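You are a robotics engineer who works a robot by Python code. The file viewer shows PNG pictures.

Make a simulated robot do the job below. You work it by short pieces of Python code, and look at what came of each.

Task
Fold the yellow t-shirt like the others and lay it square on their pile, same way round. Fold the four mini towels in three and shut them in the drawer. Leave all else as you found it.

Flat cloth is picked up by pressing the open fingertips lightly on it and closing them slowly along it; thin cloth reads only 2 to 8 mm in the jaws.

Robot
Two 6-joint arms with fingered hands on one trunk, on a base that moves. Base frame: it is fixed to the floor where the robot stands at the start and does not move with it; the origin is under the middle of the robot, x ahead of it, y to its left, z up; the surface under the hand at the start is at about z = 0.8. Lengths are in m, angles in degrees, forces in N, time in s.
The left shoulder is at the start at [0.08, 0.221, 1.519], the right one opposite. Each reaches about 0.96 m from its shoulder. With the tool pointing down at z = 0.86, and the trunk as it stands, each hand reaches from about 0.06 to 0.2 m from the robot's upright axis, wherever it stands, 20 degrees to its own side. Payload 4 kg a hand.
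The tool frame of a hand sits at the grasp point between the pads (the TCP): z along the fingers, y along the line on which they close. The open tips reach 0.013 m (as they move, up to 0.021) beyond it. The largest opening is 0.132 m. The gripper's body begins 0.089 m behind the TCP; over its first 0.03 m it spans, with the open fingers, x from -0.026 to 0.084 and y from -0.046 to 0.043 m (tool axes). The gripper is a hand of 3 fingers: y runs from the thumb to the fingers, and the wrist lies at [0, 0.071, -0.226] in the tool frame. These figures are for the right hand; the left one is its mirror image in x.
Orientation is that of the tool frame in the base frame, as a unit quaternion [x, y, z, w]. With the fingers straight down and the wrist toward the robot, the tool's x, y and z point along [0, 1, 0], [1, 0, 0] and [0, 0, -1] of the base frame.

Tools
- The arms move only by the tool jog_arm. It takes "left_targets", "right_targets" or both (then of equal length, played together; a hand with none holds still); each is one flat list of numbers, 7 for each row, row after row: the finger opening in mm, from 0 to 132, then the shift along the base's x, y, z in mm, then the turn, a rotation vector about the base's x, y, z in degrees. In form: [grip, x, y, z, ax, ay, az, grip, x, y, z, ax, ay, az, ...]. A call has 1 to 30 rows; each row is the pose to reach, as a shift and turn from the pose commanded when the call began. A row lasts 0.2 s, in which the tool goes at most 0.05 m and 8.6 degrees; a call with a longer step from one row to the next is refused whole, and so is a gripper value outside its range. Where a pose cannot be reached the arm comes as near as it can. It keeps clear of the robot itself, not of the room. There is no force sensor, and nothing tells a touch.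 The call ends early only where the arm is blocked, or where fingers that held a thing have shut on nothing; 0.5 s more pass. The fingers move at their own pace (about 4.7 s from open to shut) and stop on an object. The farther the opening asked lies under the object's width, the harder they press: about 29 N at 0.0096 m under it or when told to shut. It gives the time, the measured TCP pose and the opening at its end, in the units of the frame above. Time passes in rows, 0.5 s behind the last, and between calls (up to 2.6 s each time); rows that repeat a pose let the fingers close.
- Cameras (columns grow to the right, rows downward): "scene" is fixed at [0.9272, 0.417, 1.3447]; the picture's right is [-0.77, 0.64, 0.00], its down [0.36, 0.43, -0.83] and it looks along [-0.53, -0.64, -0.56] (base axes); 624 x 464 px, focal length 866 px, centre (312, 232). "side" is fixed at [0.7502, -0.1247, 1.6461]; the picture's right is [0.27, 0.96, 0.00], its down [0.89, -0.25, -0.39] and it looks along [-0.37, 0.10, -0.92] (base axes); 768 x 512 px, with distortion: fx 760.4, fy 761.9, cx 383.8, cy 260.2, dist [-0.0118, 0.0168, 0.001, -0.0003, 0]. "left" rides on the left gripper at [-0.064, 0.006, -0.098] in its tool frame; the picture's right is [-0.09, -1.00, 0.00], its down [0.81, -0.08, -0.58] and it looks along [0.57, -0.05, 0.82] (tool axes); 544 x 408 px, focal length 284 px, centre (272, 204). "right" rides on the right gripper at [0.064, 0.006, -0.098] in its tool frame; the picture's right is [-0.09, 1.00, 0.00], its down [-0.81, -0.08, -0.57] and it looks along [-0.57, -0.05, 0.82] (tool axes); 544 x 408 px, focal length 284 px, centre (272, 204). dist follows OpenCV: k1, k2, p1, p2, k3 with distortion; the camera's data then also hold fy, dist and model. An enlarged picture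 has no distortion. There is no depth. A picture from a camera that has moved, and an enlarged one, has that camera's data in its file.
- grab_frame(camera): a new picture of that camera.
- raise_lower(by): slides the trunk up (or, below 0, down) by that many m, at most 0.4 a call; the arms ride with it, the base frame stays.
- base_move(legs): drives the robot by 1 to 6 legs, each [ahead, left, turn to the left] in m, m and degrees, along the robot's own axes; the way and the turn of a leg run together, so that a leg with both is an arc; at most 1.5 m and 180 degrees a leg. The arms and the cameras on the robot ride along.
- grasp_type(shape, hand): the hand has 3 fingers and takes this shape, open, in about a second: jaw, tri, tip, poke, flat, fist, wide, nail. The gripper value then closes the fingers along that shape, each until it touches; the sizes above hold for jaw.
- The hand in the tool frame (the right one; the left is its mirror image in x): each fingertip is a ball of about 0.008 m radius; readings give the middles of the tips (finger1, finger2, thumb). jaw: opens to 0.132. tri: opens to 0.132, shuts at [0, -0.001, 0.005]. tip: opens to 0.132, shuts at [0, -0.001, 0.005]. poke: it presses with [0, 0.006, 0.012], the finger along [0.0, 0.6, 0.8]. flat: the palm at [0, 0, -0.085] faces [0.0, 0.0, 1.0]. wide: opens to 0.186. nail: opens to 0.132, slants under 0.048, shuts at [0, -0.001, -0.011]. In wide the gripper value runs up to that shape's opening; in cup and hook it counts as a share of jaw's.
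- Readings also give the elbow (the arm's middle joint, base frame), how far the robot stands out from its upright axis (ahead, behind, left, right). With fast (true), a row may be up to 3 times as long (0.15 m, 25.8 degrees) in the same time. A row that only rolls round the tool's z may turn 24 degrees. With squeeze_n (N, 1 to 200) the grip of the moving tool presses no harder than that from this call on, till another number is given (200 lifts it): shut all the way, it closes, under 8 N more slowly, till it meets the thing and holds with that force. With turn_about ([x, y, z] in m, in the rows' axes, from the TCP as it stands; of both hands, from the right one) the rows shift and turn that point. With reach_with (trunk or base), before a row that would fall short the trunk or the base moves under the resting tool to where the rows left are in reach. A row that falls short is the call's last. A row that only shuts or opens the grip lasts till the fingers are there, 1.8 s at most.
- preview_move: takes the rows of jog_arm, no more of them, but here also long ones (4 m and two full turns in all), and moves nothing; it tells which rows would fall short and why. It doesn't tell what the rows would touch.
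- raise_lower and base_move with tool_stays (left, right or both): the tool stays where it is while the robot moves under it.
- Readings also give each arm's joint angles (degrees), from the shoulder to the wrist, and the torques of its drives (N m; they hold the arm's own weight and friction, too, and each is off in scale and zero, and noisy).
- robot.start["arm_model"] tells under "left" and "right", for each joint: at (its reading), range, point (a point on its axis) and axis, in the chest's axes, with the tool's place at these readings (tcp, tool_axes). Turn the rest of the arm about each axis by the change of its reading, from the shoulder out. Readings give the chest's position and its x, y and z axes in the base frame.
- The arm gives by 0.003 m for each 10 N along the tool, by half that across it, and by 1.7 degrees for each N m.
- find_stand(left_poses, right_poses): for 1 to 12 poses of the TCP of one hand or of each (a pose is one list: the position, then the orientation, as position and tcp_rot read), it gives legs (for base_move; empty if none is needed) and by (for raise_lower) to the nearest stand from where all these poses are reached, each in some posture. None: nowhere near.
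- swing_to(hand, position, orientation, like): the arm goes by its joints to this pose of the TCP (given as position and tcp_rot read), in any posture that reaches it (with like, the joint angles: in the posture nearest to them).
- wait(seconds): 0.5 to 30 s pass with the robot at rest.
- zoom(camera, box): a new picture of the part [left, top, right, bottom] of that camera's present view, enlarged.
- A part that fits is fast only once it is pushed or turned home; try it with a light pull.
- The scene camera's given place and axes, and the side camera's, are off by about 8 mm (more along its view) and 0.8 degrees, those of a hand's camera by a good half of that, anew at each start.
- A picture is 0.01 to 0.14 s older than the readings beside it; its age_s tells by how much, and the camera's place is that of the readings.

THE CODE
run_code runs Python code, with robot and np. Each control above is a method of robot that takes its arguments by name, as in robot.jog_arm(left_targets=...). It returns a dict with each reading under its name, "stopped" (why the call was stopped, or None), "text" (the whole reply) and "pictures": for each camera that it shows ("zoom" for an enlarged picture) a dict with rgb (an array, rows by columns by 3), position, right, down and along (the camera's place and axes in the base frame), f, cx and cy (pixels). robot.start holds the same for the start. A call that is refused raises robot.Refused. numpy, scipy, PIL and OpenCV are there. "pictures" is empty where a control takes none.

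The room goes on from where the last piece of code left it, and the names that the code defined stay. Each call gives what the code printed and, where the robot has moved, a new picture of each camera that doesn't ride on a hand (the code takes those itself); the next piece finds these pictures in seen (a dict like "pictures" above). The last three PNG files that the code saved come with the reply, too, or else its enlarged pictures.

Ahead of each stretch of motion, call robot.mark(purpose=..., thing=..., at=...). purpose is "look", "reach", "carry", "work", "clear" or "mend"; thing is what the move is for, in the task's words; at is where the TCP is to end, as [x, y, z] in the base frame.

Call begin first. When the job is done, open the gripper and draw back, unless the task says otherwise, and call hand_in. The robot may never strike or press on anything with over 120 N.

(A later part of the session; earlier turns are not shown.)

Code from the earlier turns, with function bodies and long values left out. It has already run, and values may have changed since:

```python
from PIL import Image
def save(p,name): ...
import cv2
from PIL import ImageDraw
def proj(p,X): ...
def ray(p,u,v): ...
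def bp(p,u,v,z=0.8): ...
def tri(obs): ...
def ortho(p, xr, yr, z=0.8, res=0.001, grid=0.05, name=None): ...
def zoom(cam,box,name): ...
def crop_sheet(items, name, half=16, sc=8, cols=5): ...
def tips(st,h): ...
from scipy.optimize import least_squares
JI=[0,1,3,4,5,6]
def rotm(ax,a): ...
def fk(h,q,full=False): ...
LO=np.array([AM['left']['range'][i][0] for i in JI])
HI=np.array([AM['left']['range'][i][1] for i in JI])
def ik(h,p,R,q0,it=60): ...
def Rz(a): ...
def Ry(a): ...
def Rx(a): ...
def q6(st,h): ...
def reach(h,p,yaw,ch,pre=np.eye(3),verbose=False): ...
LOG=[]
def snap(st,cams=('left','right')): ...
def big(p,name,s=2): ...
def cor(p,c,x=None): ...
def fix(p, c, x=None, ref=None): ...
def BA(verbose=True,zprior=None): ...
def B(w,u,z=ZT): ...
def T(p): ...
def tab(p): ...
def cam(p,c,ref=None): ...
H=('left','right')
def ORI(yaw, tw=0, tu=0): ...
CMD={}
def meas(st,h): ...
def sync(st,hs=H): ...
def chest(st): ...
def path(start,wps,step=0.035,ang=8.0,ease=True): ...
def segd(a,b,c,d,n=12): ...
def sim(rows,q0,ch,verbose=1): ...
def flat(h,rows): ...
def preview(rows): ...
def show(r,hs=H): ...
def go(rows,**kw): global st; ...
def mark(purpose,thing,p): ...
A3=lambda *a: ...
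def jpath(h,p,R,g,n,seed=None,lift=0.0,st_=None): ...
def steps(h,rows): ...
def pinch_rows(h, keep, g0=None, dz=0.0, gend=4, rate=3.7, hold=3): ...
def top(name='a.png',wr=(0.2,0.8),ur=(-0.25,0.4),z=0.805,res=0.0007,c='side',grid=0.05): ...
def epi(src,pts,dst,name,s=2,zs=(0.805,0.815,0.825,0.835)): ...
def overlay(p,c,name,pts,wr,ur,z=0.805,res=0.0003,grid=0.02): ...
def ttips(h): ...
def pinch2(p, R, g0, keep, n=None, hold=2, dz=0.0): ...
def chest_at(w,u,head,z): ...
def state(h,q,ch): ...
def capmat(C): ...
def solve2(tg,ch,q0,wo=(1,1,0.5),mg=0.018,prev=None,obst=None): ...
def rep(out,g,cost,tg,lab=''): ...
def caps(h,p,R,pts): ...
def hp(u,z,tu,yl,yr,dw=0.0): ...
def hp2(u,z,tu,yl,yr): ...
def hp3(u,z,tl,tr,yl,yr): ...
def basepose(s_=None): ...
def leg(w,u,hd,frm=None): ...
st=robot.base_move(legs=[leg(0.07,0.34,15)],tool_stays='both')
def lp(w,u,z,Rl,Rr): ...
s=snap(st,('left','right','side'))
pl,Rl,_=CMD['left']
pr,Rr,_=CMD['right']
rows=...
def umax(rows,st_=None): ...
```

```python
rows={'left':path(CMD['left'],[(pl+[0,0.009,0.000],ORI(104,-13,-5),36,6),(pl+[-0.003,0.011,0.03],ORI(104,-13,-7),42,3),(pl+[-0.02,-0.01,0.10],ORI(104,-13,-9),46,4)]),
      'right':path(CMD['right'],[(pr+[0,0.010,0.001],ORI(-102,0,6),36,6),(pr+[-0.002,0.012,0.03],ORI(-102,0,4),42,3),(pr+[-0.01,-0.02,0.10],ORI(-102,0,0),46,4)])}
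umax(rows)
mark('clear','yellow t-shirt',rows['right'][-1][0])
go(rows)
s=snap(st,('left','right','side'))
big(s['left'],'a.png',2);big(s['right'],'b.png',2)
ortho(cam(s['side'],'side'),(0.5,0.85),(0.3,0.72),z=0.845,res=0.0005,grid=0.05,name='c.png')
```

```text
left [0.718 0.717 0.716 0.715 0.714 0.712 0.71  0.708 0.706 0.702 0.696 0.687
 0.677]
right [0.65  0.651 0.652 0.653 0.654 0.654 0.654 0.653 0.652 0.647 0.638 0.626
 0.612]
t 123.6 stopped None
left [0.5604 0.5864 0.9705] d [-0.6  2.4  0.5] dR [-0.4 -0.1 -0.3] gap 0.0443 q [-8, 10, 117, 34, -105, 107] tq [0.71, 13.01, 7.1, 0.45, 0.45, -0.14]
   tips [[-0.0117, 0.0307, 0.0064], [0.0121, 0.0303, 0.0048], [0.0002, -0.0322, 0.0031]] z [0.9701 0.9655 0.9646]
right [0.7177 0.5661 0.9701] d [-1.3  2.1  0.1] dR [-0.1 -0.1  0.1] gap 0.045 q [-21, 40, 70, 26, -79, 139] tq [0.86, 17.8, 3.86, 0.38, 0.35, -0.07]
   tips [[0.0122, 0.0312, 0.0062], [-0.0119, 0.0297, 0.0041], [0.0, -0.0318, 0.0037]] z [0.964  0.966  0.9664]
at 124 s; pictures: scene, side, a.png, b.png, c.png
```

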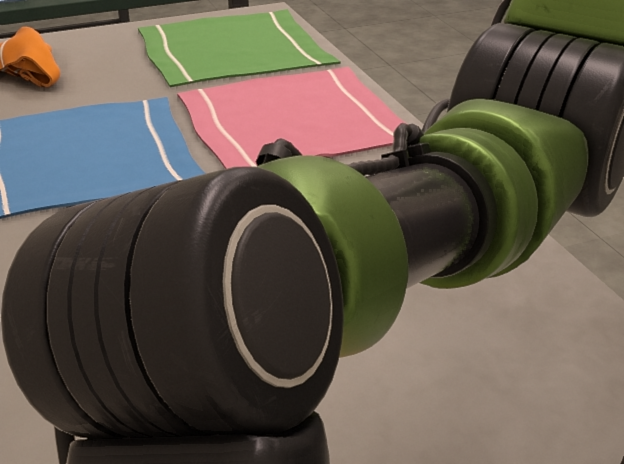

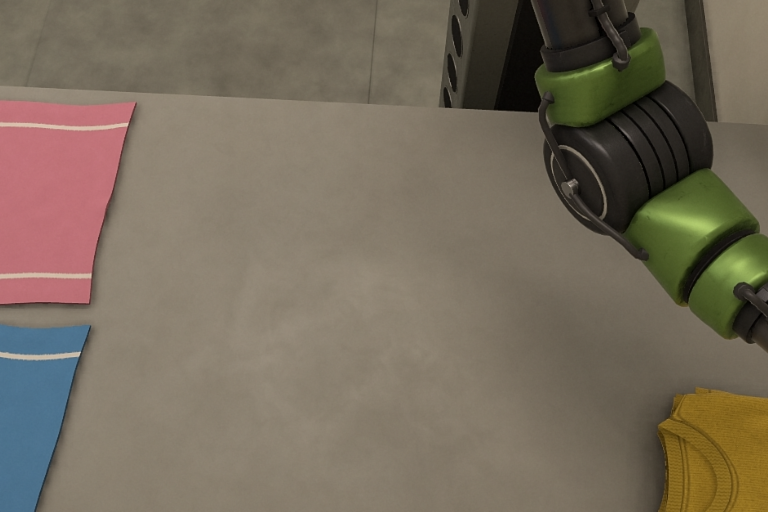

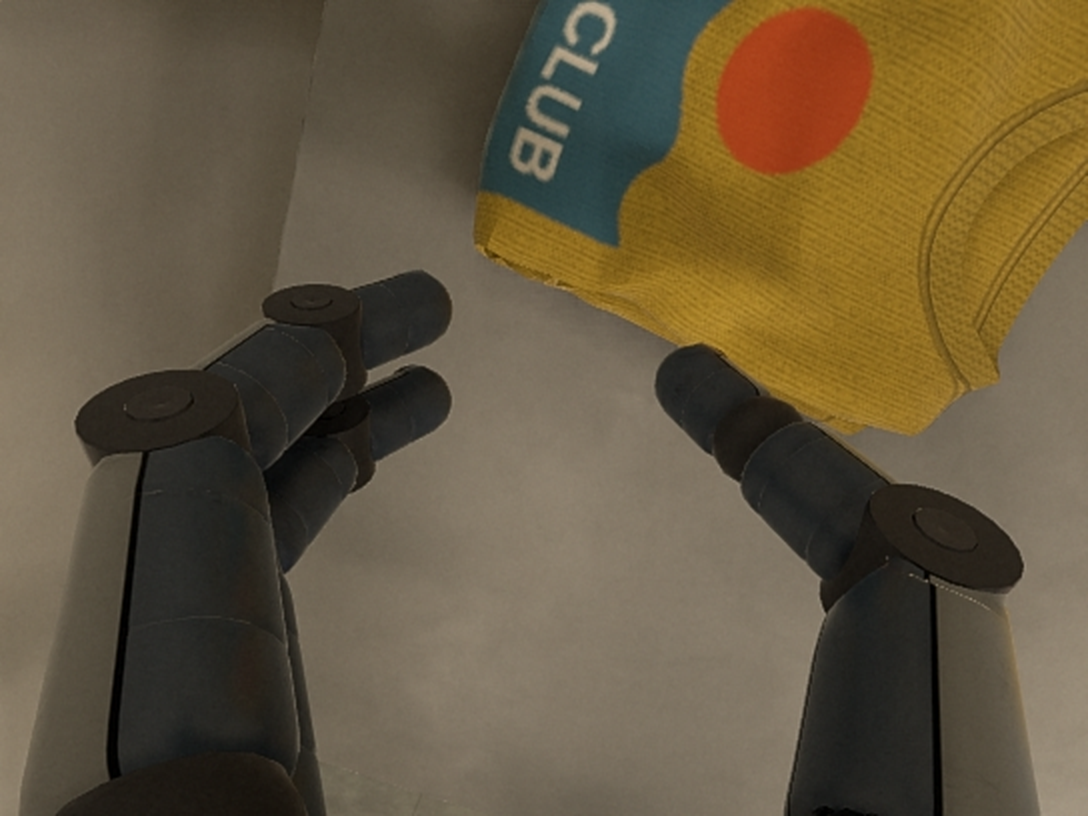

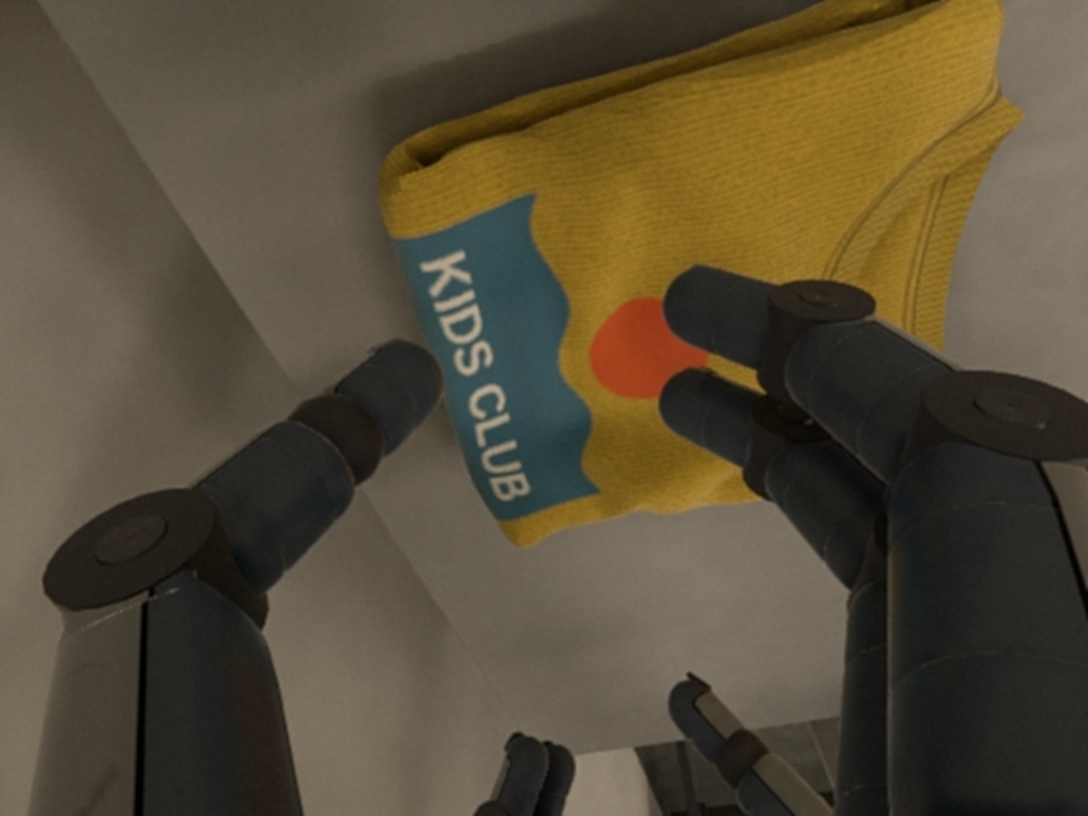

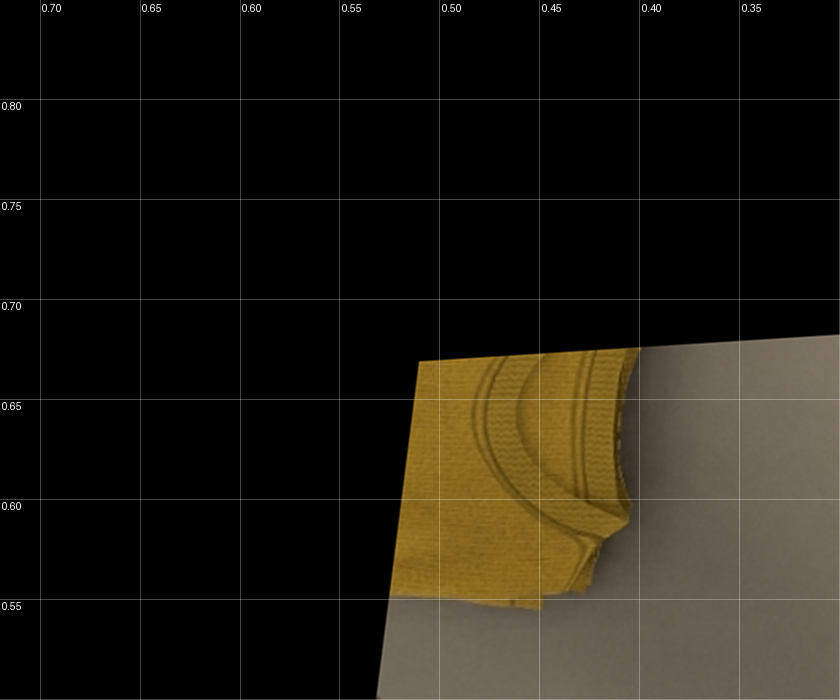

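```python
cl=cam(s['left'],'left');cr=cam(s['right'],'right')
a=ortho(cl,(0.5,0.82),(0.36,0.70),z=0.85,res=0.0006,grid=0.05);b=ortho(cr,(0.5,0.82),(0.36,0.70),z=0.85,res=0.0006,grid=0.05)
im=Image.new('RGB',(a.width*2,a.height));im.paste(a,(0,0));im.paste(b,(a.width,0));im.save('a.png')
print(tri([(cl,487/2,255/2),(cr,525/2,546/2)]))
print(tri([(cl,617/2,245/2),(cr,600/2,492/2)]))
print(tri([(cl,795/2,90/2),(cr,648/2,348/2)]))
print(len(LOG),[ (i,l['st']['time'],[k for k in l if k!='st']) for i,l in enumerate(LOG)])
print(robot.start.keys())
```

```text
(array([0.56783396, 0.62120609, 0.87279178]), [array([-0.6, -0.4]), array([ 0.5, -0. ])])
(array([0.58724227, 0.57737033, 0.86693144]), [array([-0.6, -0.4]), array([0.6, 0. ])])
(array([0.65517056, 0.54010006, 0.86207549]), [array([-1.4, -0.9]), array([1.4, 0. ])])
38 [(0, 0.0, ['left', 'right', 'side', 'scene']), (1, 1.6, ['left', 'right', 'side', 'scene']), (2, 7.5, ['left', 'right', 'side', 'scene']), (3, 9.6, ['left', 'right']), (4, 11.2, ['left', 'right']), (5, 13.7, ['left', 'right']), (6, 17.6, ['left', 'right']), (7, 19.5, ['left', 'right']), (8, 22.4, ['left', 'right']), (9, 24.3, ['left', 'right']), (10, 27.0, ['left', 'right']), (11, 30.7, ['left', 'right']), (12, 34.3, ['left', 'right']), (13, 35.4, ['left', 'right']), (14, 38.4, ['left', 'right']), (15, 40.5, ['left', 'right']), (16, 43.5, ['left', 'right']), (17, 45.0, ['left', 'right']), (18, 49.1, ['left', 'right']), (19, 52.8, ['left', 'right']), (20, 56.8, ['left', 'right']), (21, 59.7, ['left', 'right']), (22, 63.5, ['left', 'right']), (23, 67.3, ['left', 'right']), (24, 70.9, ['left', 'right']), (25, 73.7, ['left', 'right']), (26, 75.4, ['left', 'right']), (27, 79.9, ['left', 'right']), (28, 84.9, ['left', 'right']), (29, 88.7, ['left', 'right']), (30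, 92.9, ['left', 'right']), (31, 97.7, ['left', 'right']), (32, 104.2, ['left', 'right']), (33, 111.2, ['left', 'right']), (34, 118.6, ['left', 'right']), (35, 118.6, ['left', 'right', 'side', 'scene']), (36, 120.5, ['left', 'right', 'side']), (37, 123.6, ['left', 'right', 'side'])]
dict_keys(['stopped', 'text', 'time', 'left_position', 'left_tcp_rot', 'left_finger_gap', 'left_shape', 'left_fingertips', 'left_joint angles', 'left_joint torques', 'left_elbow', 'right_position', 'right_tcp_rot', 'right_finger_gap', 'right_shape', 'right_fingertips', 'right_joint angles', 'right_joint torques', 'right_elbow', 'trunk travel left (down, up)', 'robot x, y, heading', 'stands out', 'chest position', 'chest axes', 'pictures', 'arm_model'])
at 124 s; pictures: a.png
```

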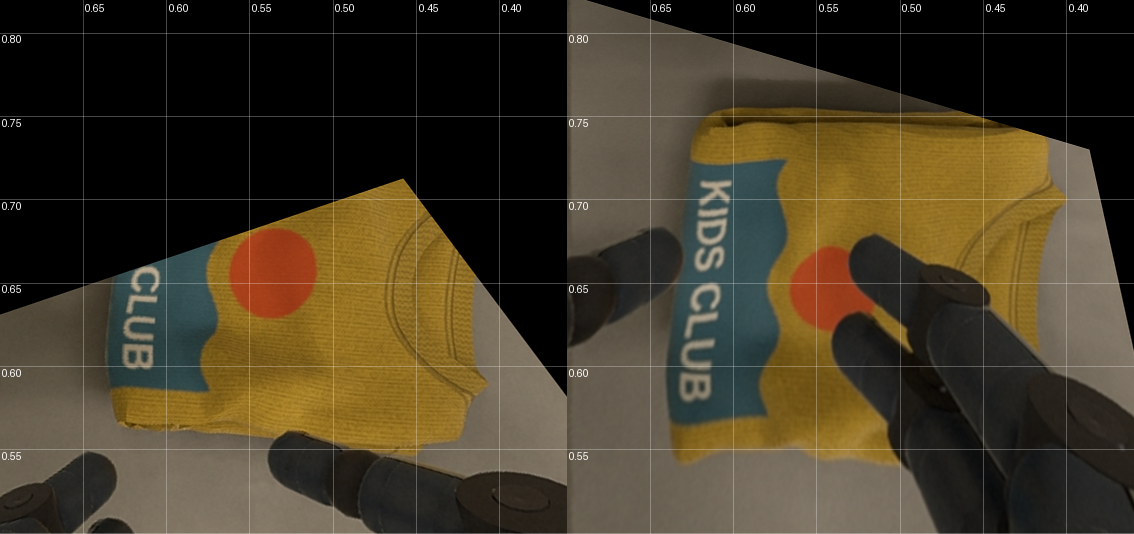

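```python
z1=robot.zoom(camera='scene',box=[0,0,312,120])['pictures']['zoom']
Image.fromarray(z1['rgb']).save('a.png')
ims=[LOG[i][c]['rgb'] for i in (0,1,2) for c in ('left','right')]
sheet=np.vstack([np.hstack(ims[2*i:2*i+2]) for i in range(3)])
Image.fromarray(np.clip(255*(sheet/255.)**0.7,0,255).astype(np.uint8)).save('b.png')
big(LOG[0]['scene'],'c.png',2)
print(st['stands out'],st['trunk travel left (down, up)'],basepose())
```

```text
[0.76, 0.29, 0.3, 0.31] [-0.637, 0.203] (np.float64(0.07075435849230378), np.float64(0.3355009251169698), 14.8)
at 124 s; pictures: a.png, b.png, c.png
```

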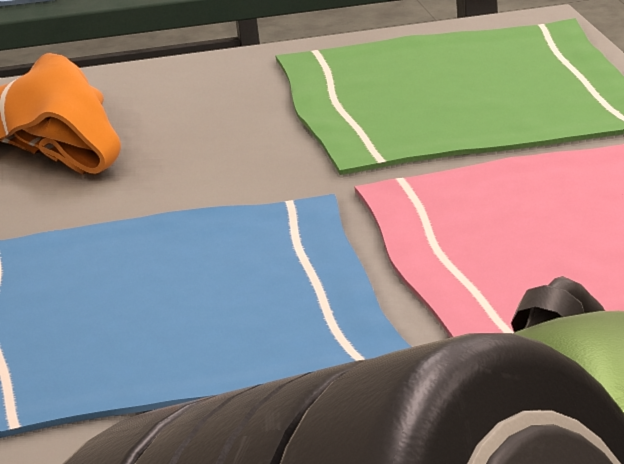

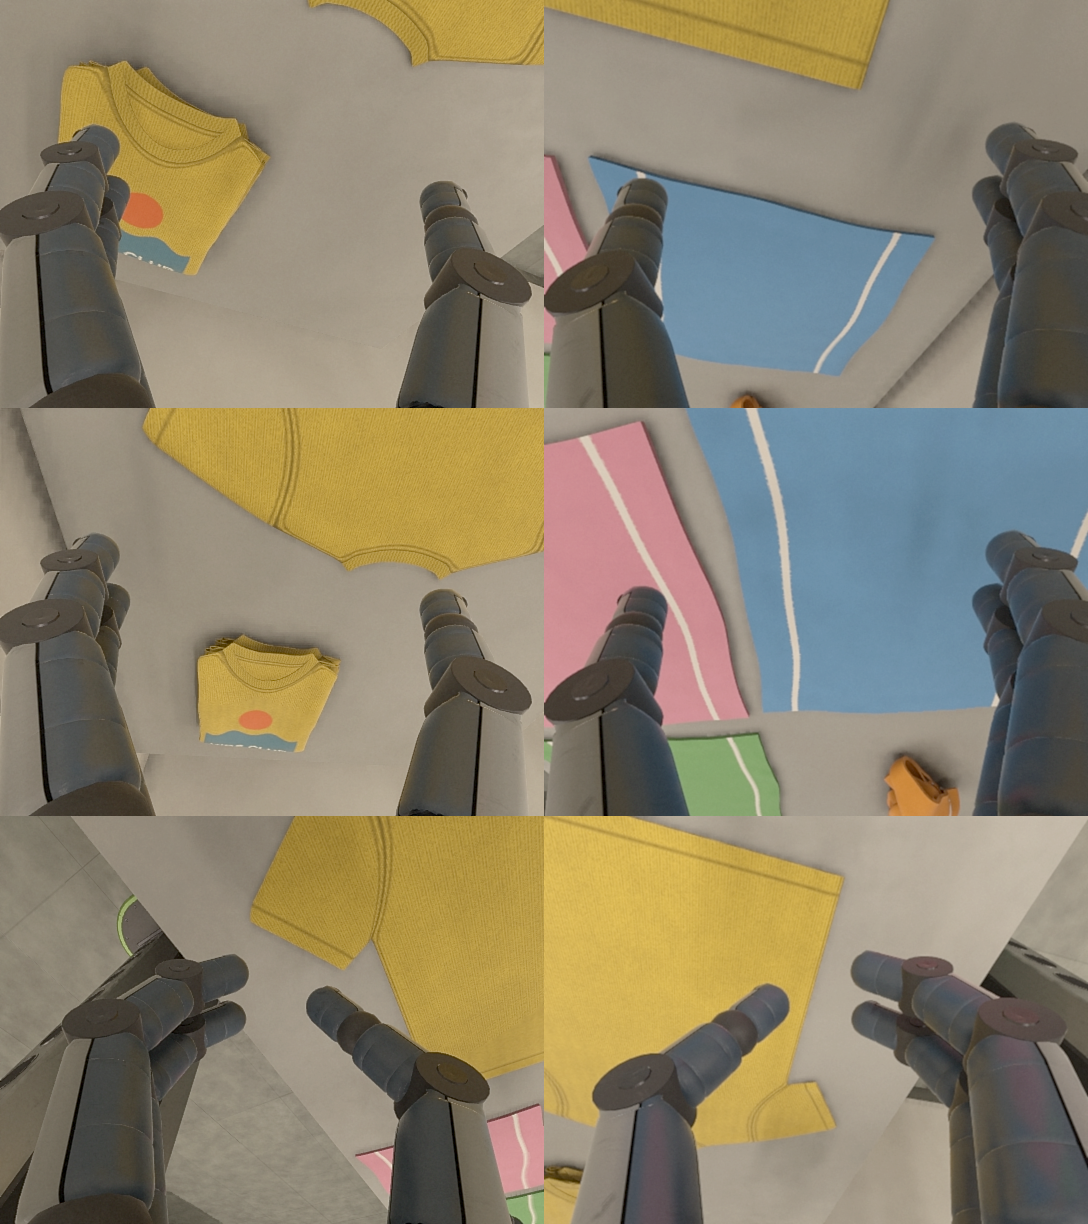

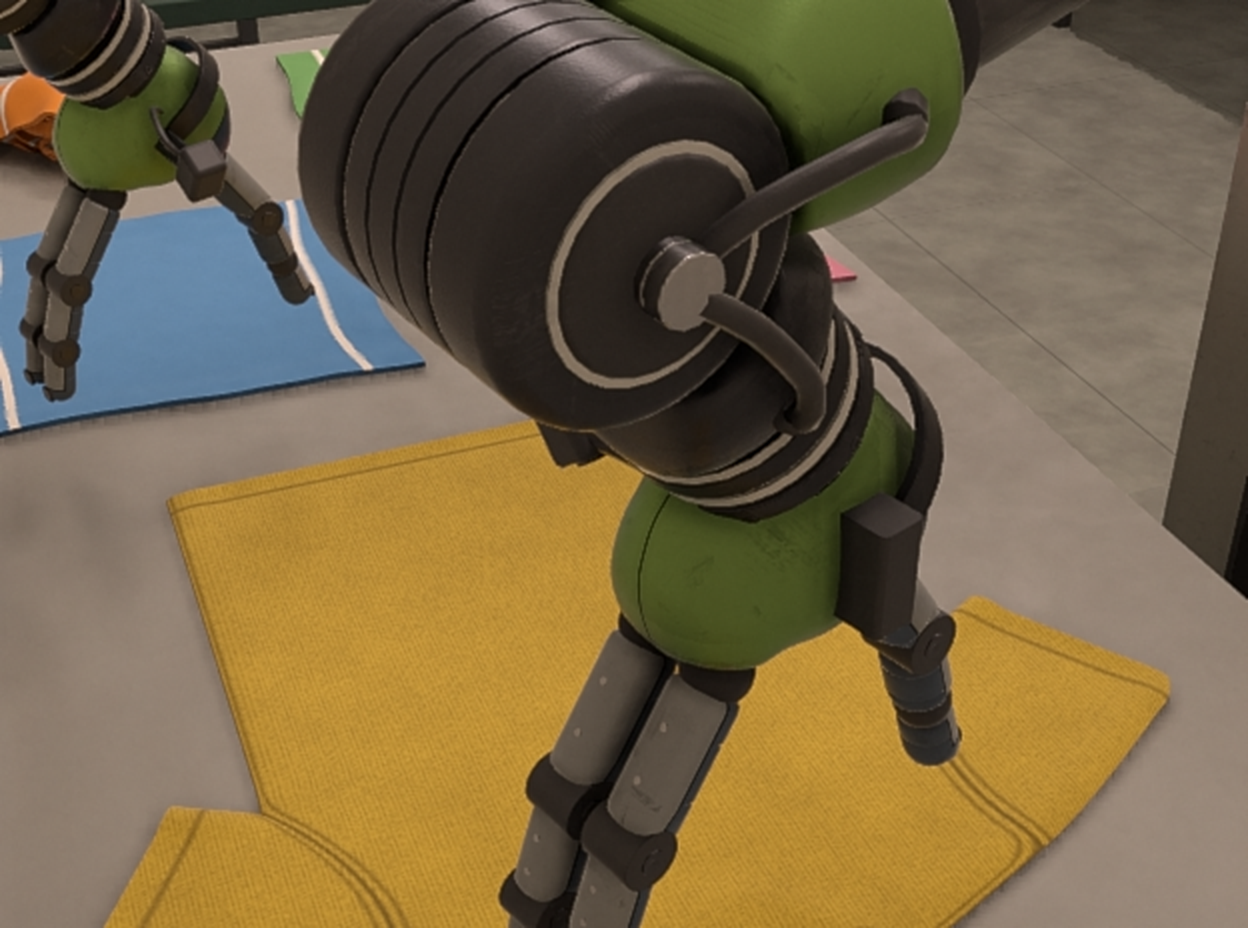

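```python
sc=cam(s['scene'],'scene') if 'scene' in s else cam(LOG[35]['scene'],'scene')
for uv in [(285,2),(0,38),(140,20),(425,135),(620,290)]: print(uv,bp(sc,*uv,z=0.8).round(3))
for uv in [(535,12),(620,55),(520,0)]: print('floor',uv,bp(sc,*uv,z=0.0).round(3))
print(robot.start['text'][:2500])
print(robot.start['arm_model']['right'])
print(LO,HI,JI)
for h in H: print(h,meas(robot.start,h),q6(robot.start,h))
```

```text
(285, 2) [ 0.179 -0.865  0.8  ]
(0, 38) [ 0.712 -0.867  0.8  ]
(140, 20) [ 0.463 -0.867  0.8  ]
(425, 135) [ 0.192 -0.259  0.8  ]
(620, 290) [0.169 0.135 0.8  ]
floor (535, 12) [-1.659 -2.564  0.   ]
floor (620, 55) [-1.687 -1.988  0.   ]
floor (520, 0) [-1.689 -2.736  0.   ]
time: 0.0
left_position: [0.6613, 0.1712, 0.9843]
left_tcp_rot: [0.706, 0.708, -0.001, -0.002]
left_finger_gap: 0.1318
left_shape: jaw
left_fingertips: [[-0.012, 0.0737, 0.0041], [0.0119, 0.074, 0.005], [0.0003, -0.0757, 0.0037]]
left_joint angles: [-4.3, 54.6, 0.0, 21.2, 3.1, -115.7, 4.8]
left_joint torques: [0.68, 23.27, -0.56, 6.72, 0.12, -0.41, -0.14]
left_elbow: [0.407, 0.196, 1.333]
right_position: [0.5716, -0.3704, 0.8989]
right_tcp_rot: [0.707, 0.707, 0.0, 0.0]
right_finger_gap: 0.1318
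right_shape: jaw
right_fingertips: [[0.0121, 0.0739, 0.0047], [-0.0125, 0.0745, 0.0052], [0.0004, -0.0755, 0.0036]]
right_joint angles: [15.0, 36.2, 0.0, 41.2, -10.6, -115.9, -16.2]
right_joint torques: [0.5, 15.65, 1.08, 3.14, -0.04, -0.7, -0.04]
right_elbow: [0.324, -0.286, 1.239]
trunk travel left (down, up): [-0.771, 0.069]
robot x, y, heading: [0.0008, 0.0013, -0.2]
stands out: [0.79, 0.29, 0.3, 0.42]
chest position: [0.0057, -0.0008, 1.5188]
chest axes: [[1.0, 0.0, -0.0037], [0.0, 1.0, 0.0006], [0.0037, -0.0006, 1.0]]
{'at': [14.95, 36.2, 0.0, 41.22, -10.57, -115.86, -16.24], 'range': [[-107.0, 107.0], [-66.0, 124.0], [0.0, 0.0], [2.0, 147.0], [-164.0, 164.0], [-115.0, 115.0], [-172.0, 172.0]], 'point': [[0.0739, -0.2199, 0.1042], [0.0743, -0.22, 0.0005], [0.1389, -0.2372, -0.09], [0.3189, -0.2852, -0.2787], [0.4144, -0.3107, -0.3392], [0.6339, -0.3692, -0.3889], [0.5893, -0.3693, -0.4429]], 'axis': [[0.0037, -0.0006, -1.0], [-0.258, -0.9661, -0.0004], [0.0, 0.0, 0.0], [-0.258, -0.9661, -0.0004], [0.9438, -0.2519, -0.214], [-0.2157, -0.96, 0.1787], [-0.637, -0.0003, -0.7709]], 'slides': [False, False, False, False, False, False, False], 'tcp': [0.5649, -0.3694, -0.6151], 'tool_axes': [[0.0002, 1.0, -0.0006], [1.0, -0.0002, 0.0076], [0.0076, -0.0006, -1.0]]}
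[-107.  -66.    2. -164. -115. -172.] [107. 124. 147. 164. 115. 172.] [0, 1, 3, 4, 5, 6]
left (array([0.57084727, 0.37518066, 0.9843    ]), array([[-3.24939157e-01,  9.45724347e-01, -4.47264899e-03],
       [ 9.45733856e-01,  3.24942259e-01, -3.48237253e-05],
       [ 1.42041902e-03, -4.24125117e-03, -9.99989997e-01]])) [  -4.3   54.6   21.2    3.1 -115.7    4.8]
right (array([ 0.66047193, -0.16643181,  0.8989    ]), array([[-0.3222657 ,  0.94664926,  0.        ],
       [ 0.94664926,  0.3222657 ,  0.        ],
       [ 0.        ,  0.        , -1.        ]])) [  15.    36.2   41.2  -10.6 -115.9  -16.2]
at 124 s; pictures: none, as the robot has not moved
```

```python
ch=chest(st)
def hcam(h,p,R):
    m=1 if h=='right' else -1
    if h=='right': r_,d_,a_=A3(-0.09,1,0),A3(-0.81,-0.08,-0.57),A3(-0.57,-0.05,0.82)
    else: r_,d_,a_=A3(-0.09,-1,0),A3(0.81,-0.08,-0.58),A3(0.57,-0.05,0.82)
    return p+R@A3(m*0.064,0.006,-0.098),R@r_,R@d_,R@a_
def hpix(h,p,R,X):
    o,r_,d_,a_=hcam(h,p,R);D=np.atleast_2d(X)-o;z=np.maximum(D@a_,0.02)
    return np.stack([272+284*(D@r_)/z,204+284*(D@d_)/z],1)
X=np.array([[0.178,u,z] for u in (-0.87,-0.35,0.15) for z in (0.8,0.55)])
q0=q6(st,'right')
def res(q):
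    p,R,pts=state('right',q,ch);o=hcam('right',p,R)[0];uv=hpix('right',p,R,X)
    r=list((q-q0)/100)
    r+=list(np.maximum(0,np.abs(uv[:,0]-272)-260)/10)+list(np.maximum(0,15-uv[:,1])/10)+list(np.maximum(0,uv[:,1]-260)/20)
    r+=[max(0,o[0]+0.2)*30,max(0,o[2]-1.02)*30,max(0,0.92-p[2])*30]
    return np.array(r)
best=[]
rng=np.random.default_rng(0)
for k in range(14):
    x0=np.clip(np.r_[rng.uniform(60,100),rng.uniform(0,40),rng.uniform(50,110),q0[3:]+rng.normal(0,50,3)],LO+6,HI-6)
    o=least_squares(res,x0,bounds=(LO+5,HI-5),max_nfev=100);best.append((o.cost,o.x))
best.sort(key=lambda t:t[0])
for c_,q in best[:6]:
    p,R,pts=state('right',q,ch);print(round(c_,2),q.round(),p.round(2),hcam('right',p,R)[0].round(2),hcam('right',p,R)[3].round(2),hpix('right',p,R,X).round().astype(int).tolist(),pts[2].round(2))
```

```text
2.94 [  6. -61.  13.  -4. 110.  54.] [-0.15  0.03  0.91] [-0.22  0.1   0.97] [ 0.63 -0.6  -0.49] [[439, 219], [378, 260], [338, 167], [268, 234], [47, 15], [12, 174]] [-0.1   0.1   1.17]
14.86 [ 67. -61.  37.  22. 110. 154.] [-0.08  0.31  0.79] [-0.12  0.37  0.88] [ 0.37 -0.54 -0.76] [[10, 10], [103, 53], [19, 84], [145, 123], [43, 290], [231, 270]] [0.01 0.39 1.17]
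74.36 [102.  77.  19. -29. -71. 167.] [ 0.11 -0.58  1.14] [ 0.12 -0.62  1.25] [-0.01  0.26 -0.96] [[-6, 270], [74, 247], [352, 237], [301, 229], [551, 219], [453, 217]] [ 0.22 -0.23  1.34]
74.36 [102.  77.  19. -29. -71. 167.] [ 0.11 -0.58  1.14] [ 0.12 -0.62  1.25] [-0.01  0.26 -0.96] [[-6, 270], [74, 247], [352, 237], [301, 229], [551, 219], [453, 217]] [ 0.22 -0.23  1.34]
74.36 [102.  77.  19. -29. -71. 167.] [ 0.11 -0.58  1.14] [ 0.12 -0.62  1.25] [-0.01  0.26 -0.96] [[-6, 270], [74, 247], [352, 237], [301, 229], [551, 219], [453, 217]] [ 0.22 -0.23  1.34]
74.36 [102.  77.  19. -29. -71. 167.] [ 0.11 -0.58  1.14] [ 0.12 -0.62  1.25] [-0.01  0.26 -0.96] [[-6, 270], [74, 247], [352, 237], [301, 229], [551, 219], [453, 217]] [ 0.22 -0.23  1.34]
at 124 s; pictures: none, as the robot has not moved
```

```python
X=np.array([[0.178,u,z] for u in (-0.85,-0.2,0.45) for z in (0.8,0.58)])
for h in H:
  q0=q6(st,h)
  def res(x):
    q=x[:6];ch_=chest_at(x[6],x[7],x[8],1.384)
    p,R,pts=state(h,q,ch_);o=hcam(h,p,R)[0];uv=hpix(h,p,R,X)
    r=list((q-q0)/90)+[(x[6]+0.0)*2.5,(x[7]+0.1)*1.0,x[8]/40]
    r+=list(np.maximum(0,np.abs(uv[:,0]-272)-262)/10)+list(np.maximum(0,10-uv[:,1])/10)+list(np.maximum(0,uv[:,1]-240)/20)
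    r+=[max(0,o[0]+0.15)*30,max(0,o[2]-1.1)*30,max(0,0.92-p[2])*30]
    return np.array(r)
  best=[]
  for k in range(14):
    x0=np.r_[np.clip(q0+np.r_[rng.normal(0,20,3),rng.normal(0,50,3)],LO+6,HI-6),-0.6,-0.1,0]
    o=least_squares(res,x0,bounds=(np.r_[LO+5,-0.9,-0.5,-60],np.r_[HI-5,0,0.3,20]),x_scale=[90]*6+[0.4,0.4,40],max_nfev=100);best.append((o.cost,o.x))
  best.sort(key=lambda t:t[0])
  print(h,q0)
  for c_,x in best[:4]:
    q=x[:6];p,R,pts=state(h,q,chest_at(x[6],x[7],x[8],1.384));print(round(c_,2),q.round(),x[6:].round(2),p.round(2),hcam(h,p,R)[0].round(2),hcam(h,p,R)[3].round(2),hpix(h,p,R,X).round().astype(int).tolist(),pts[2].round(2))
```

```text
left [  -7.9    9.6  117.2   34.2 -105.   106.9]
0.77 [  73.   11.  103.   36. -110.  158.] [-0.14 -0.1  20.  ] [-0.09  0.5   0.92] [-0.15  0.58  0.98] [ 0.56 -0.69 -0.45] [[99, 240], [127, 199], [166, 240], [201, 179], [404, 240], [420, 118]] [-0.15  0.24  1.02]
1.34 [  22.  -23.  126.   86. -100.   46.] [-0.49  0.11 10.97] [-0.11  0.31  1.  ] [-0.15  0.37  1.09] [ 0.33 -0.48 -0.81] [[534, 126], [468, 161], [406, 105], [343, 158], [10, 39], [52, 152]] [-0.55  0.28  1.02]
1.38 [  25.   -4.  114.   90. -109.   57.] [-5.100e-01  1.000e-02  1.951e+01] [-0.11  0.33  1.01] [-0.15  0.39  1.1 ] [ 0.28 -0.5  -0.82] [[534, 140], [467, 167], [415, 108], [347, 154], [46, 10], [69, 122]] [-0.51  0.25  1.01]
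1.44 [ 23. -19. 126.  86. -84.  55.] [-0.54  0.04  8.72] [-0.09  0.28  1.01] [-0.15  0.34  1.1 ] [ 0.42 -0.47 -0.78] [[534, 223], [464, 240], [409, 169], [339, 204], [41, 10], [55, 123]] [-0.57  0.23  1.02]
right [-20.7  39.7  69.7  26.2 -78.8 139.3]
0.73 [ 67.  44.  63.  23. -92. 161.] [ -0.13  -0.09 -22.67] [-0.08 -0.92  0.97] [-0.15 -0.98  1.05] [ 0.59  0.52 -0.61] [[203, 240], [184, 150], [443, 240], [395, 184], [534, 240], [489, 200]] [-0.14 -0.61  1.14]
0.73 [ 67.  43.  61.  25. -90. 159.] [ -0.13  -0.14 -22.57] [-0.08 -0.97  0.96] [-0.15 -1.03  1.03] [ 0.61  0.54 -0.59] [[228, 240], [204, 149], [448, 240], [402, 184], [532, 240], [490, 199]] [-0.14 -0.66  1.14]
0.74 [ 66.  43.  59.  27. -88. 159.] [ -0.15  -0.22 -22.46] [-0.08 -1.05  0.95] [-0.15 -1.11  1.02] [ 0.62  0.55 -0.56] [[272, 240], [240, 152], [459, 240], [415, 185], [533, 240], [494, 200]] [-0.16 -0.74  1.14]
0.75 [ 66.  43.  59.  28. -91. 158.] [ -0.16  -0.25 -22.45] [-0.08 -1.06  0.95] [-0.15 -1.13  1.01] [ 0.6   0.59 -0.54] [[269, 240], [236, 153], [442, 240], [401, 187], [509, 240], [474, 202]] [-0.16 -0.77  1.14]
at 124 s; pictures: none, as the robot has not moved
```

```python
tgt=(-0.25,-0.12,5)
c0,A0=chest(st);c1,A1=chest_at(*tgt,1.384)
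pe=c1+A1@A0.T@(CMD['left'][0]-c0)
mark('look','drawer',pe)
st=robot.base_move(legs=[leg(*tgt)]);print(st['stopped']);sync(st);print(basepose());show(st)
s=snap(st,('left','right'))
big(s['left'],'a.png',1.5);big(s['right'],'b.png',1.5)
ch=chest(st);h='left';q0=q6(st,h)
X=np.array([[0.178,u,z] for u in (-0.85,-0.2,0.35) for z in (0.8,0.58)])
def res(q):
    p,R,pts=state(h,q,ch);o=hcam(h,p,R)[0];uv=hpix(h,p,R,X)
    r=list((q-q0)/90)
    r+=list(np.maximum(0,np.abs(uv[:,0]-272)-262)/10)+list(np.maximum(0,10-uv[:,1])/10)+list(np.maximum(0,uv[:,1]-220)/20)
    r+=[max(0,o[0]+0.18)*30,max(0,o[2]-1.0)*30,max(0,0.90-p[2])*30]
    return np.array(r)
best=[]
for k in range(10):
    x0=np.clip(q0+np.r_[50,0,0,0,0,40]+np.r_[rng.normal(0,15,3),rng.normal(0,30,3)],LO+6,HI-6)
    o=least_squares(res,x0,bounds=(LO+5,HI-5),max_nfev=100);best.append((o.cost,o.x))
best.sort(key=lambda t:t[0])
for c_,q in best[:4]:
    p,R,pts=state(h,q,ch);print(round(c_,2),q.round(),p.round(2),hcam(h,p,R)[0].round(2),hcam(h,p,R)[3].round(2),hpix(h,p,R,X).round().astype(int).tolist(),pts[2].round(2))
```

```text
None
(np.float64(-0.23736517559957215), np.float64(-0.11915147255734723), 5.300000000000001)
t 127.5 stopped None
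left [0.2844 0.0422 0.9701] d [0. 0. 0.] dR [0. 0. 0.] gap 0.0446 q [-8, 10, 117, 34, -105, 107] tq [0.51, 12.33, 7.29, 0.37, 0.47, -0.13]
   tips [[-0.0117, 0.0307, 0.0064], [0.0121, 0.0303, 0.0048], [0.0002, -0.0322, 0.0031]] z [0.9697 0.9651 0.9642]
right [ 0.4358 -0.0049  0.9696] d [0. 0. 0.] dR [0. 0. 0.] gap 0.045 q [-21, 40, 70, 26, -79, 139] tq [0.67, 17.7, 4.42, 0.29, 0.41, -0.02]
   tips [[0.0122, 0.0312, 0.0062], [-0.0119, 0.0297, 0.0041], [0.0, -0.0318, 0.0037]] z [0.9635 0.9655 0.9658]
0.78 [  91.    9.   99.   46. -110.  157.] [-0.11  0.45  0.9 ] [-0.18  0.54  0.94] [ 0.59 -0.75 -0.3 ] [[134, 220], [153, 177], [202, 220], [227, 153], [392, 220], [411, 93]] [-0.19  0.2   1.02]
0.78 [  91.    9.   99.   46. -110.  157.] [-0.11  0.45  0.9 ] [-0.18  0.54  0.94] [ 0.59 -0.75 -0.3 ] [[134, 220], [153, 177], [202, 220], [227, 153], [392, 220], [411, 93]] [-0.19  0.2   1.02]
0.78 [  91.    9.   99.   46. -110.  157.] [-0.11  0.45  0.9 ] [-0.18  0.54  0.94] [ 0.59 -0.75 -0.3 ] [[134, 220], [153, 177], [202, 220], [227, 153], [392, 220], [411, 93]] [-0.19  0.2   1.02]
0.78 [  91.    9.   99.   46. -110.  157.] [-0.11  0.45  0.9 ] [-0.18  0.54  0.94] [ 0.59 -0.75 -0.3 ] [[134, 220], [153, 177], [202, 220], [227, 153], [392, 220], [411, 93]] [-0.19  0.2   1.02]
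at 128 s; pictures: scene, side, a.png, b.png
```

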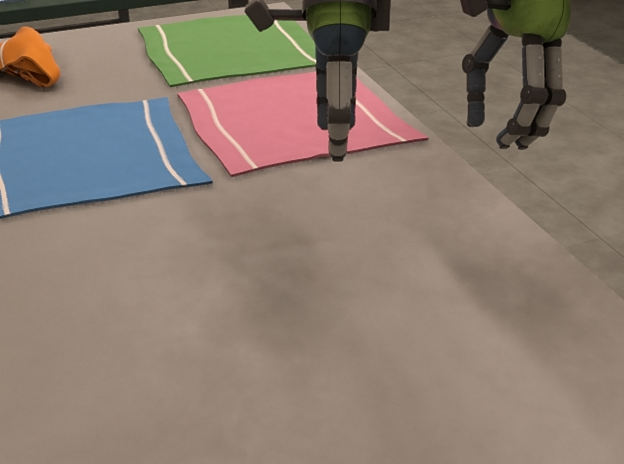

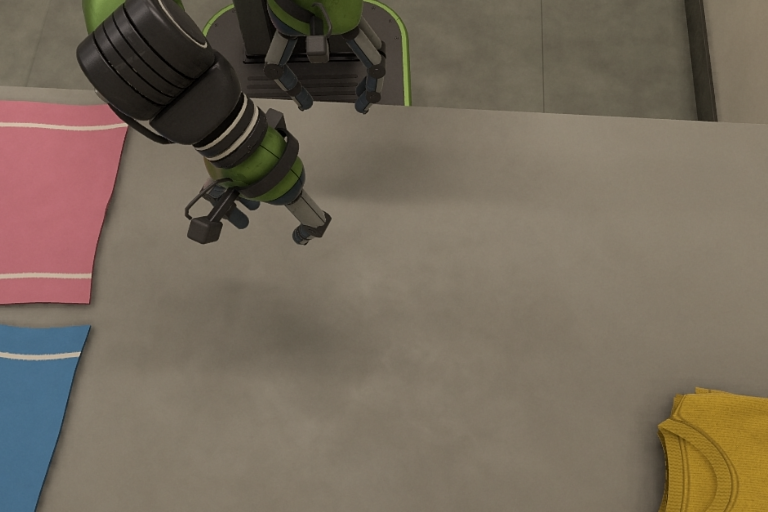

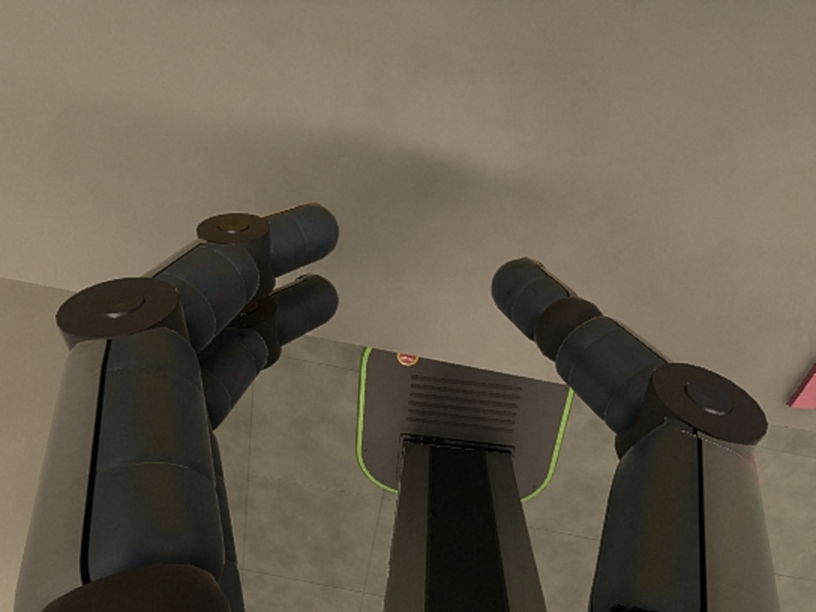

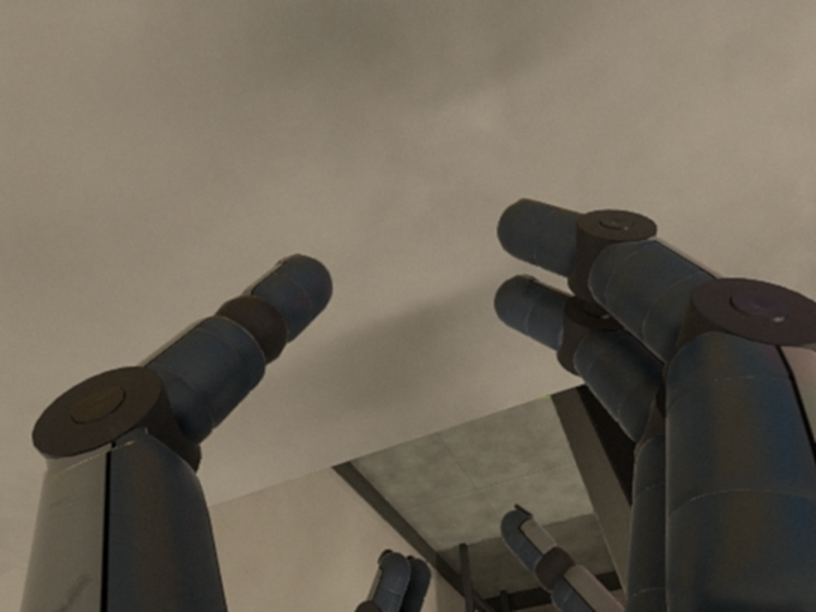

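```python
q=np.array([80,8,102,44,-108,157.]);p,R,pts=state('left',q,ch)
print(p,hcam('left',p,R),hpix('left',p,R,X).round())
rows={'left':jpath('left',p,R,80,20,seed=q)};print(steps('left',rows['left']),np.array([r[0] for r in rows['left']])[::3].round(2))
r=preview(rows)
if 'every row' in r['text']:
    mark('look','drawer',p);go(rows)
    s=snap(st,('left',));big(s['left'],'a.png',2)
```

```text
[-0.04909141  0.43678318  0.90276506] (array([-0.10241539,  0.53116687,  0.94731941]), array([ 0.79095542,  0.56407118, -0.25364141]), array([ 0.40455569, -0.14913885,  0.90167631]), array([ 0.46409387, -0.81207381, -0.35356815])) [[159. 245.]
 [177. 202.]
 [216. 237.]
 [240. 168.]
 [407. 211.]
 [420.  71.]]
(np.float64(0.036), np.float64(8.2)) [[ 0.28  0.06  0.97]
 [ 0.27  0.14  0.95]
 [ 0.23  0.23  0.94]
 [ 0.17  0.32  0.92]
 [ 0.09  0.38  0.91]
 [ 0.02  0.42  0.91]
 [-0.04  0.43  0.9 ]]
every row is in reach
left fingertips at the last pose, as now bent (base frame): [[0.061, 0.429, 0.897], [0.068, 0.411, 0.912], [0.124, 0.434, 0.893]]
t 132.1 stopped None
left [-0.0491  0.4366  0.9028] d [-0.  -0.2  0. ] dR [ 0.2 -0.1  0.2] gap 0.0792 q [81, 8, 102, 44, -108, 157] tq [0.61, 12.33, 7.49, 0.5, 0.08, -0.04]
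   tips [[-0.0117, 0.0473, 0.0046], [0.0121, 0.0478, 0.0054], [-0.0002, -0.0488, 0.004]] z [0.9021 0.9148 0.8897]
at 132 s; pictures: scene, side, a.png
```

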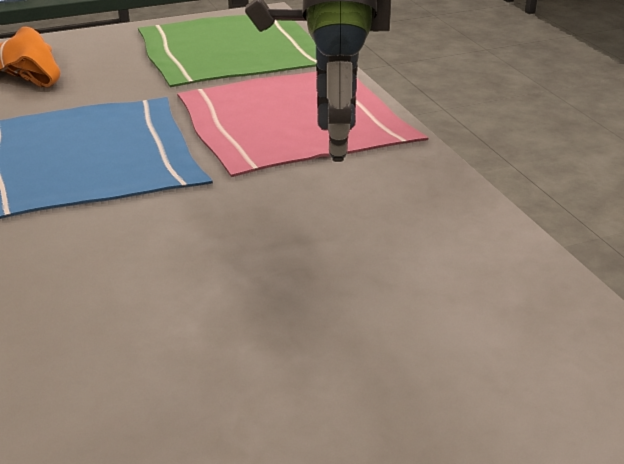

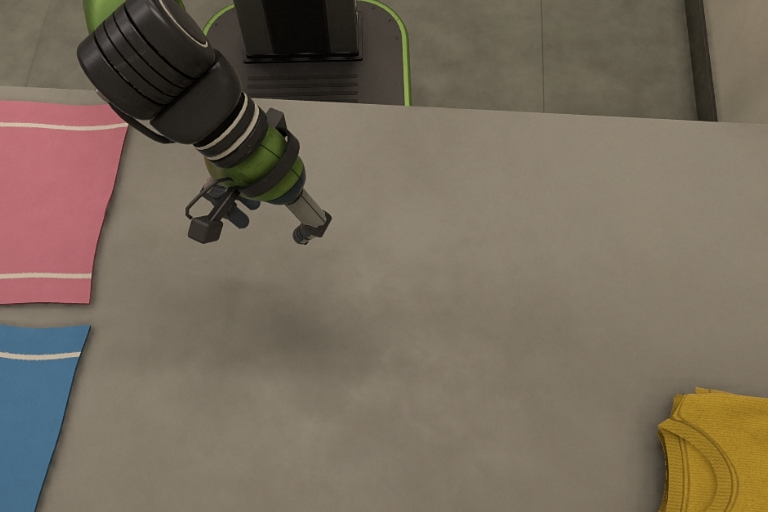

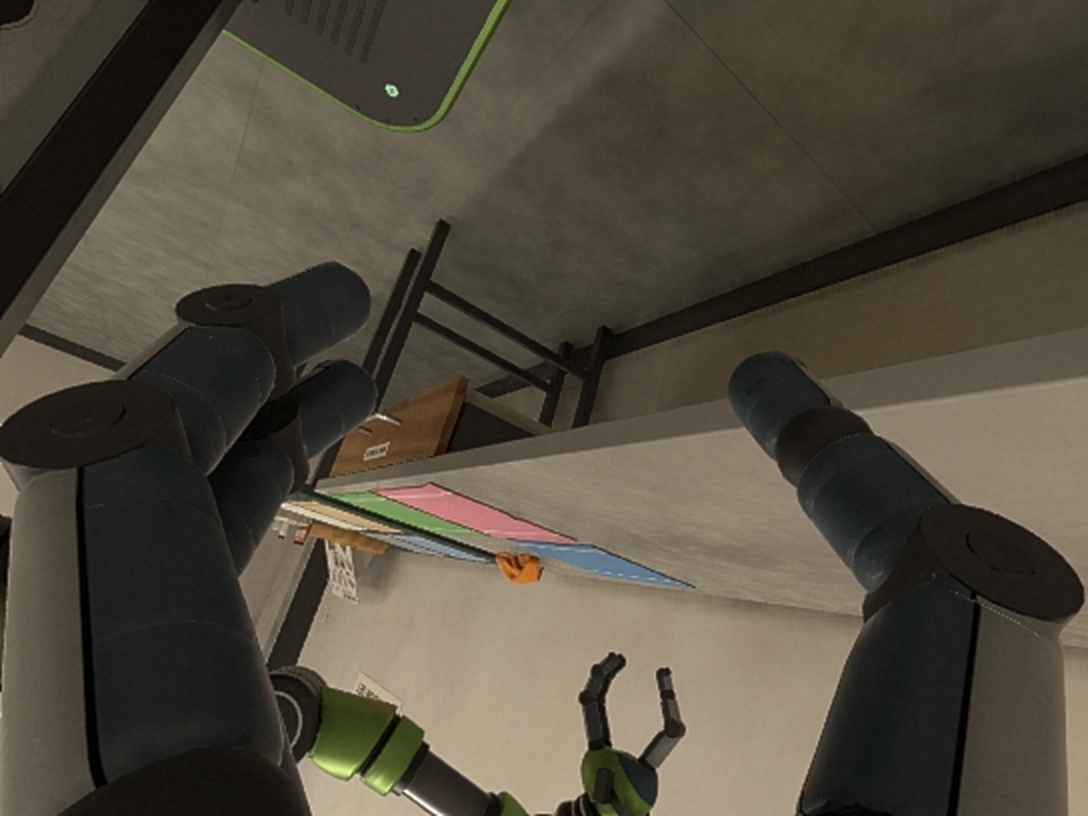

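```python
z=robot.zoom(camera='left',box=[140,165,290,277])['pictures']['zoom']
Image.fromarray(z['rgb']).resize((1088,816),Image.LANCZOS).save('a.png')
z2=robot.zoom(camera='left',box=[152,180,242,247])['pictures']['zoom']
Image.fromarray(np.clip(255*(z2['rgb']/255.)**0.75,0,255).astype(np.uint8)).resize((1088,816),Image.LANCZOS).save('b.png')
ZD=(cam(z,'left',ref=s['left']),cam(z2,'left',ref=s['left']),cam(s['left'],'left'))
print(z['rgb'].shape,z2['rgb'].shape)
def front(c,w,ur,zr,res,name,grid=0.05):
    us=np.arange(ur[1],ur[0],-res);zs=np.arange(zr[1],zr[0],-res);Z,U=np.meshgrid(zs,us,indexing='ij')
    uv=np.nan_to_num(proj(c,np.stack([np.full_like(U,w),U,Z],-1)),nan=-10).astype(np.float32)
    im=cv2.remap(np.ascontiguousarray(c['rgb']),uv[...,0]-0.5,uv[...,1]-0.5,cv2.INTER_CUBIC)
    im=Image.fromarray(np.clip(255*(im/255.)**0.75,0,255).astype(np.uint8));d=ImageDraw.Draw(im,'RGBA')
    for zz in np.arange(np.ceil(zr[0]/grid)*grid,zr[1],grid):
        r=(zr[1]-zz)/res;d.line([(0,r),(im.width,r)],fill=(255,255,255,70));d.text((2,r),f'{zz:.2f}')
    for y in np.arange(np.ceil(ur[0]/grid)*grid,ur[1],grid):
        c_=(ur[1]-y)/res;d.line([(c_,0),(c_,im.height)],fill=(255,255,255,70));d.text((c_+2,2),f'{y:.2f}')
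    im.save(name)
front(ZD[0],0.195,(-1.0,-0.15),(0.5,0.85),0.0008,'c.png')
```

```text
(408, 544, 3) (408, 544, 3)
at 132 s; pictures: a.png, b.png, c.png
```

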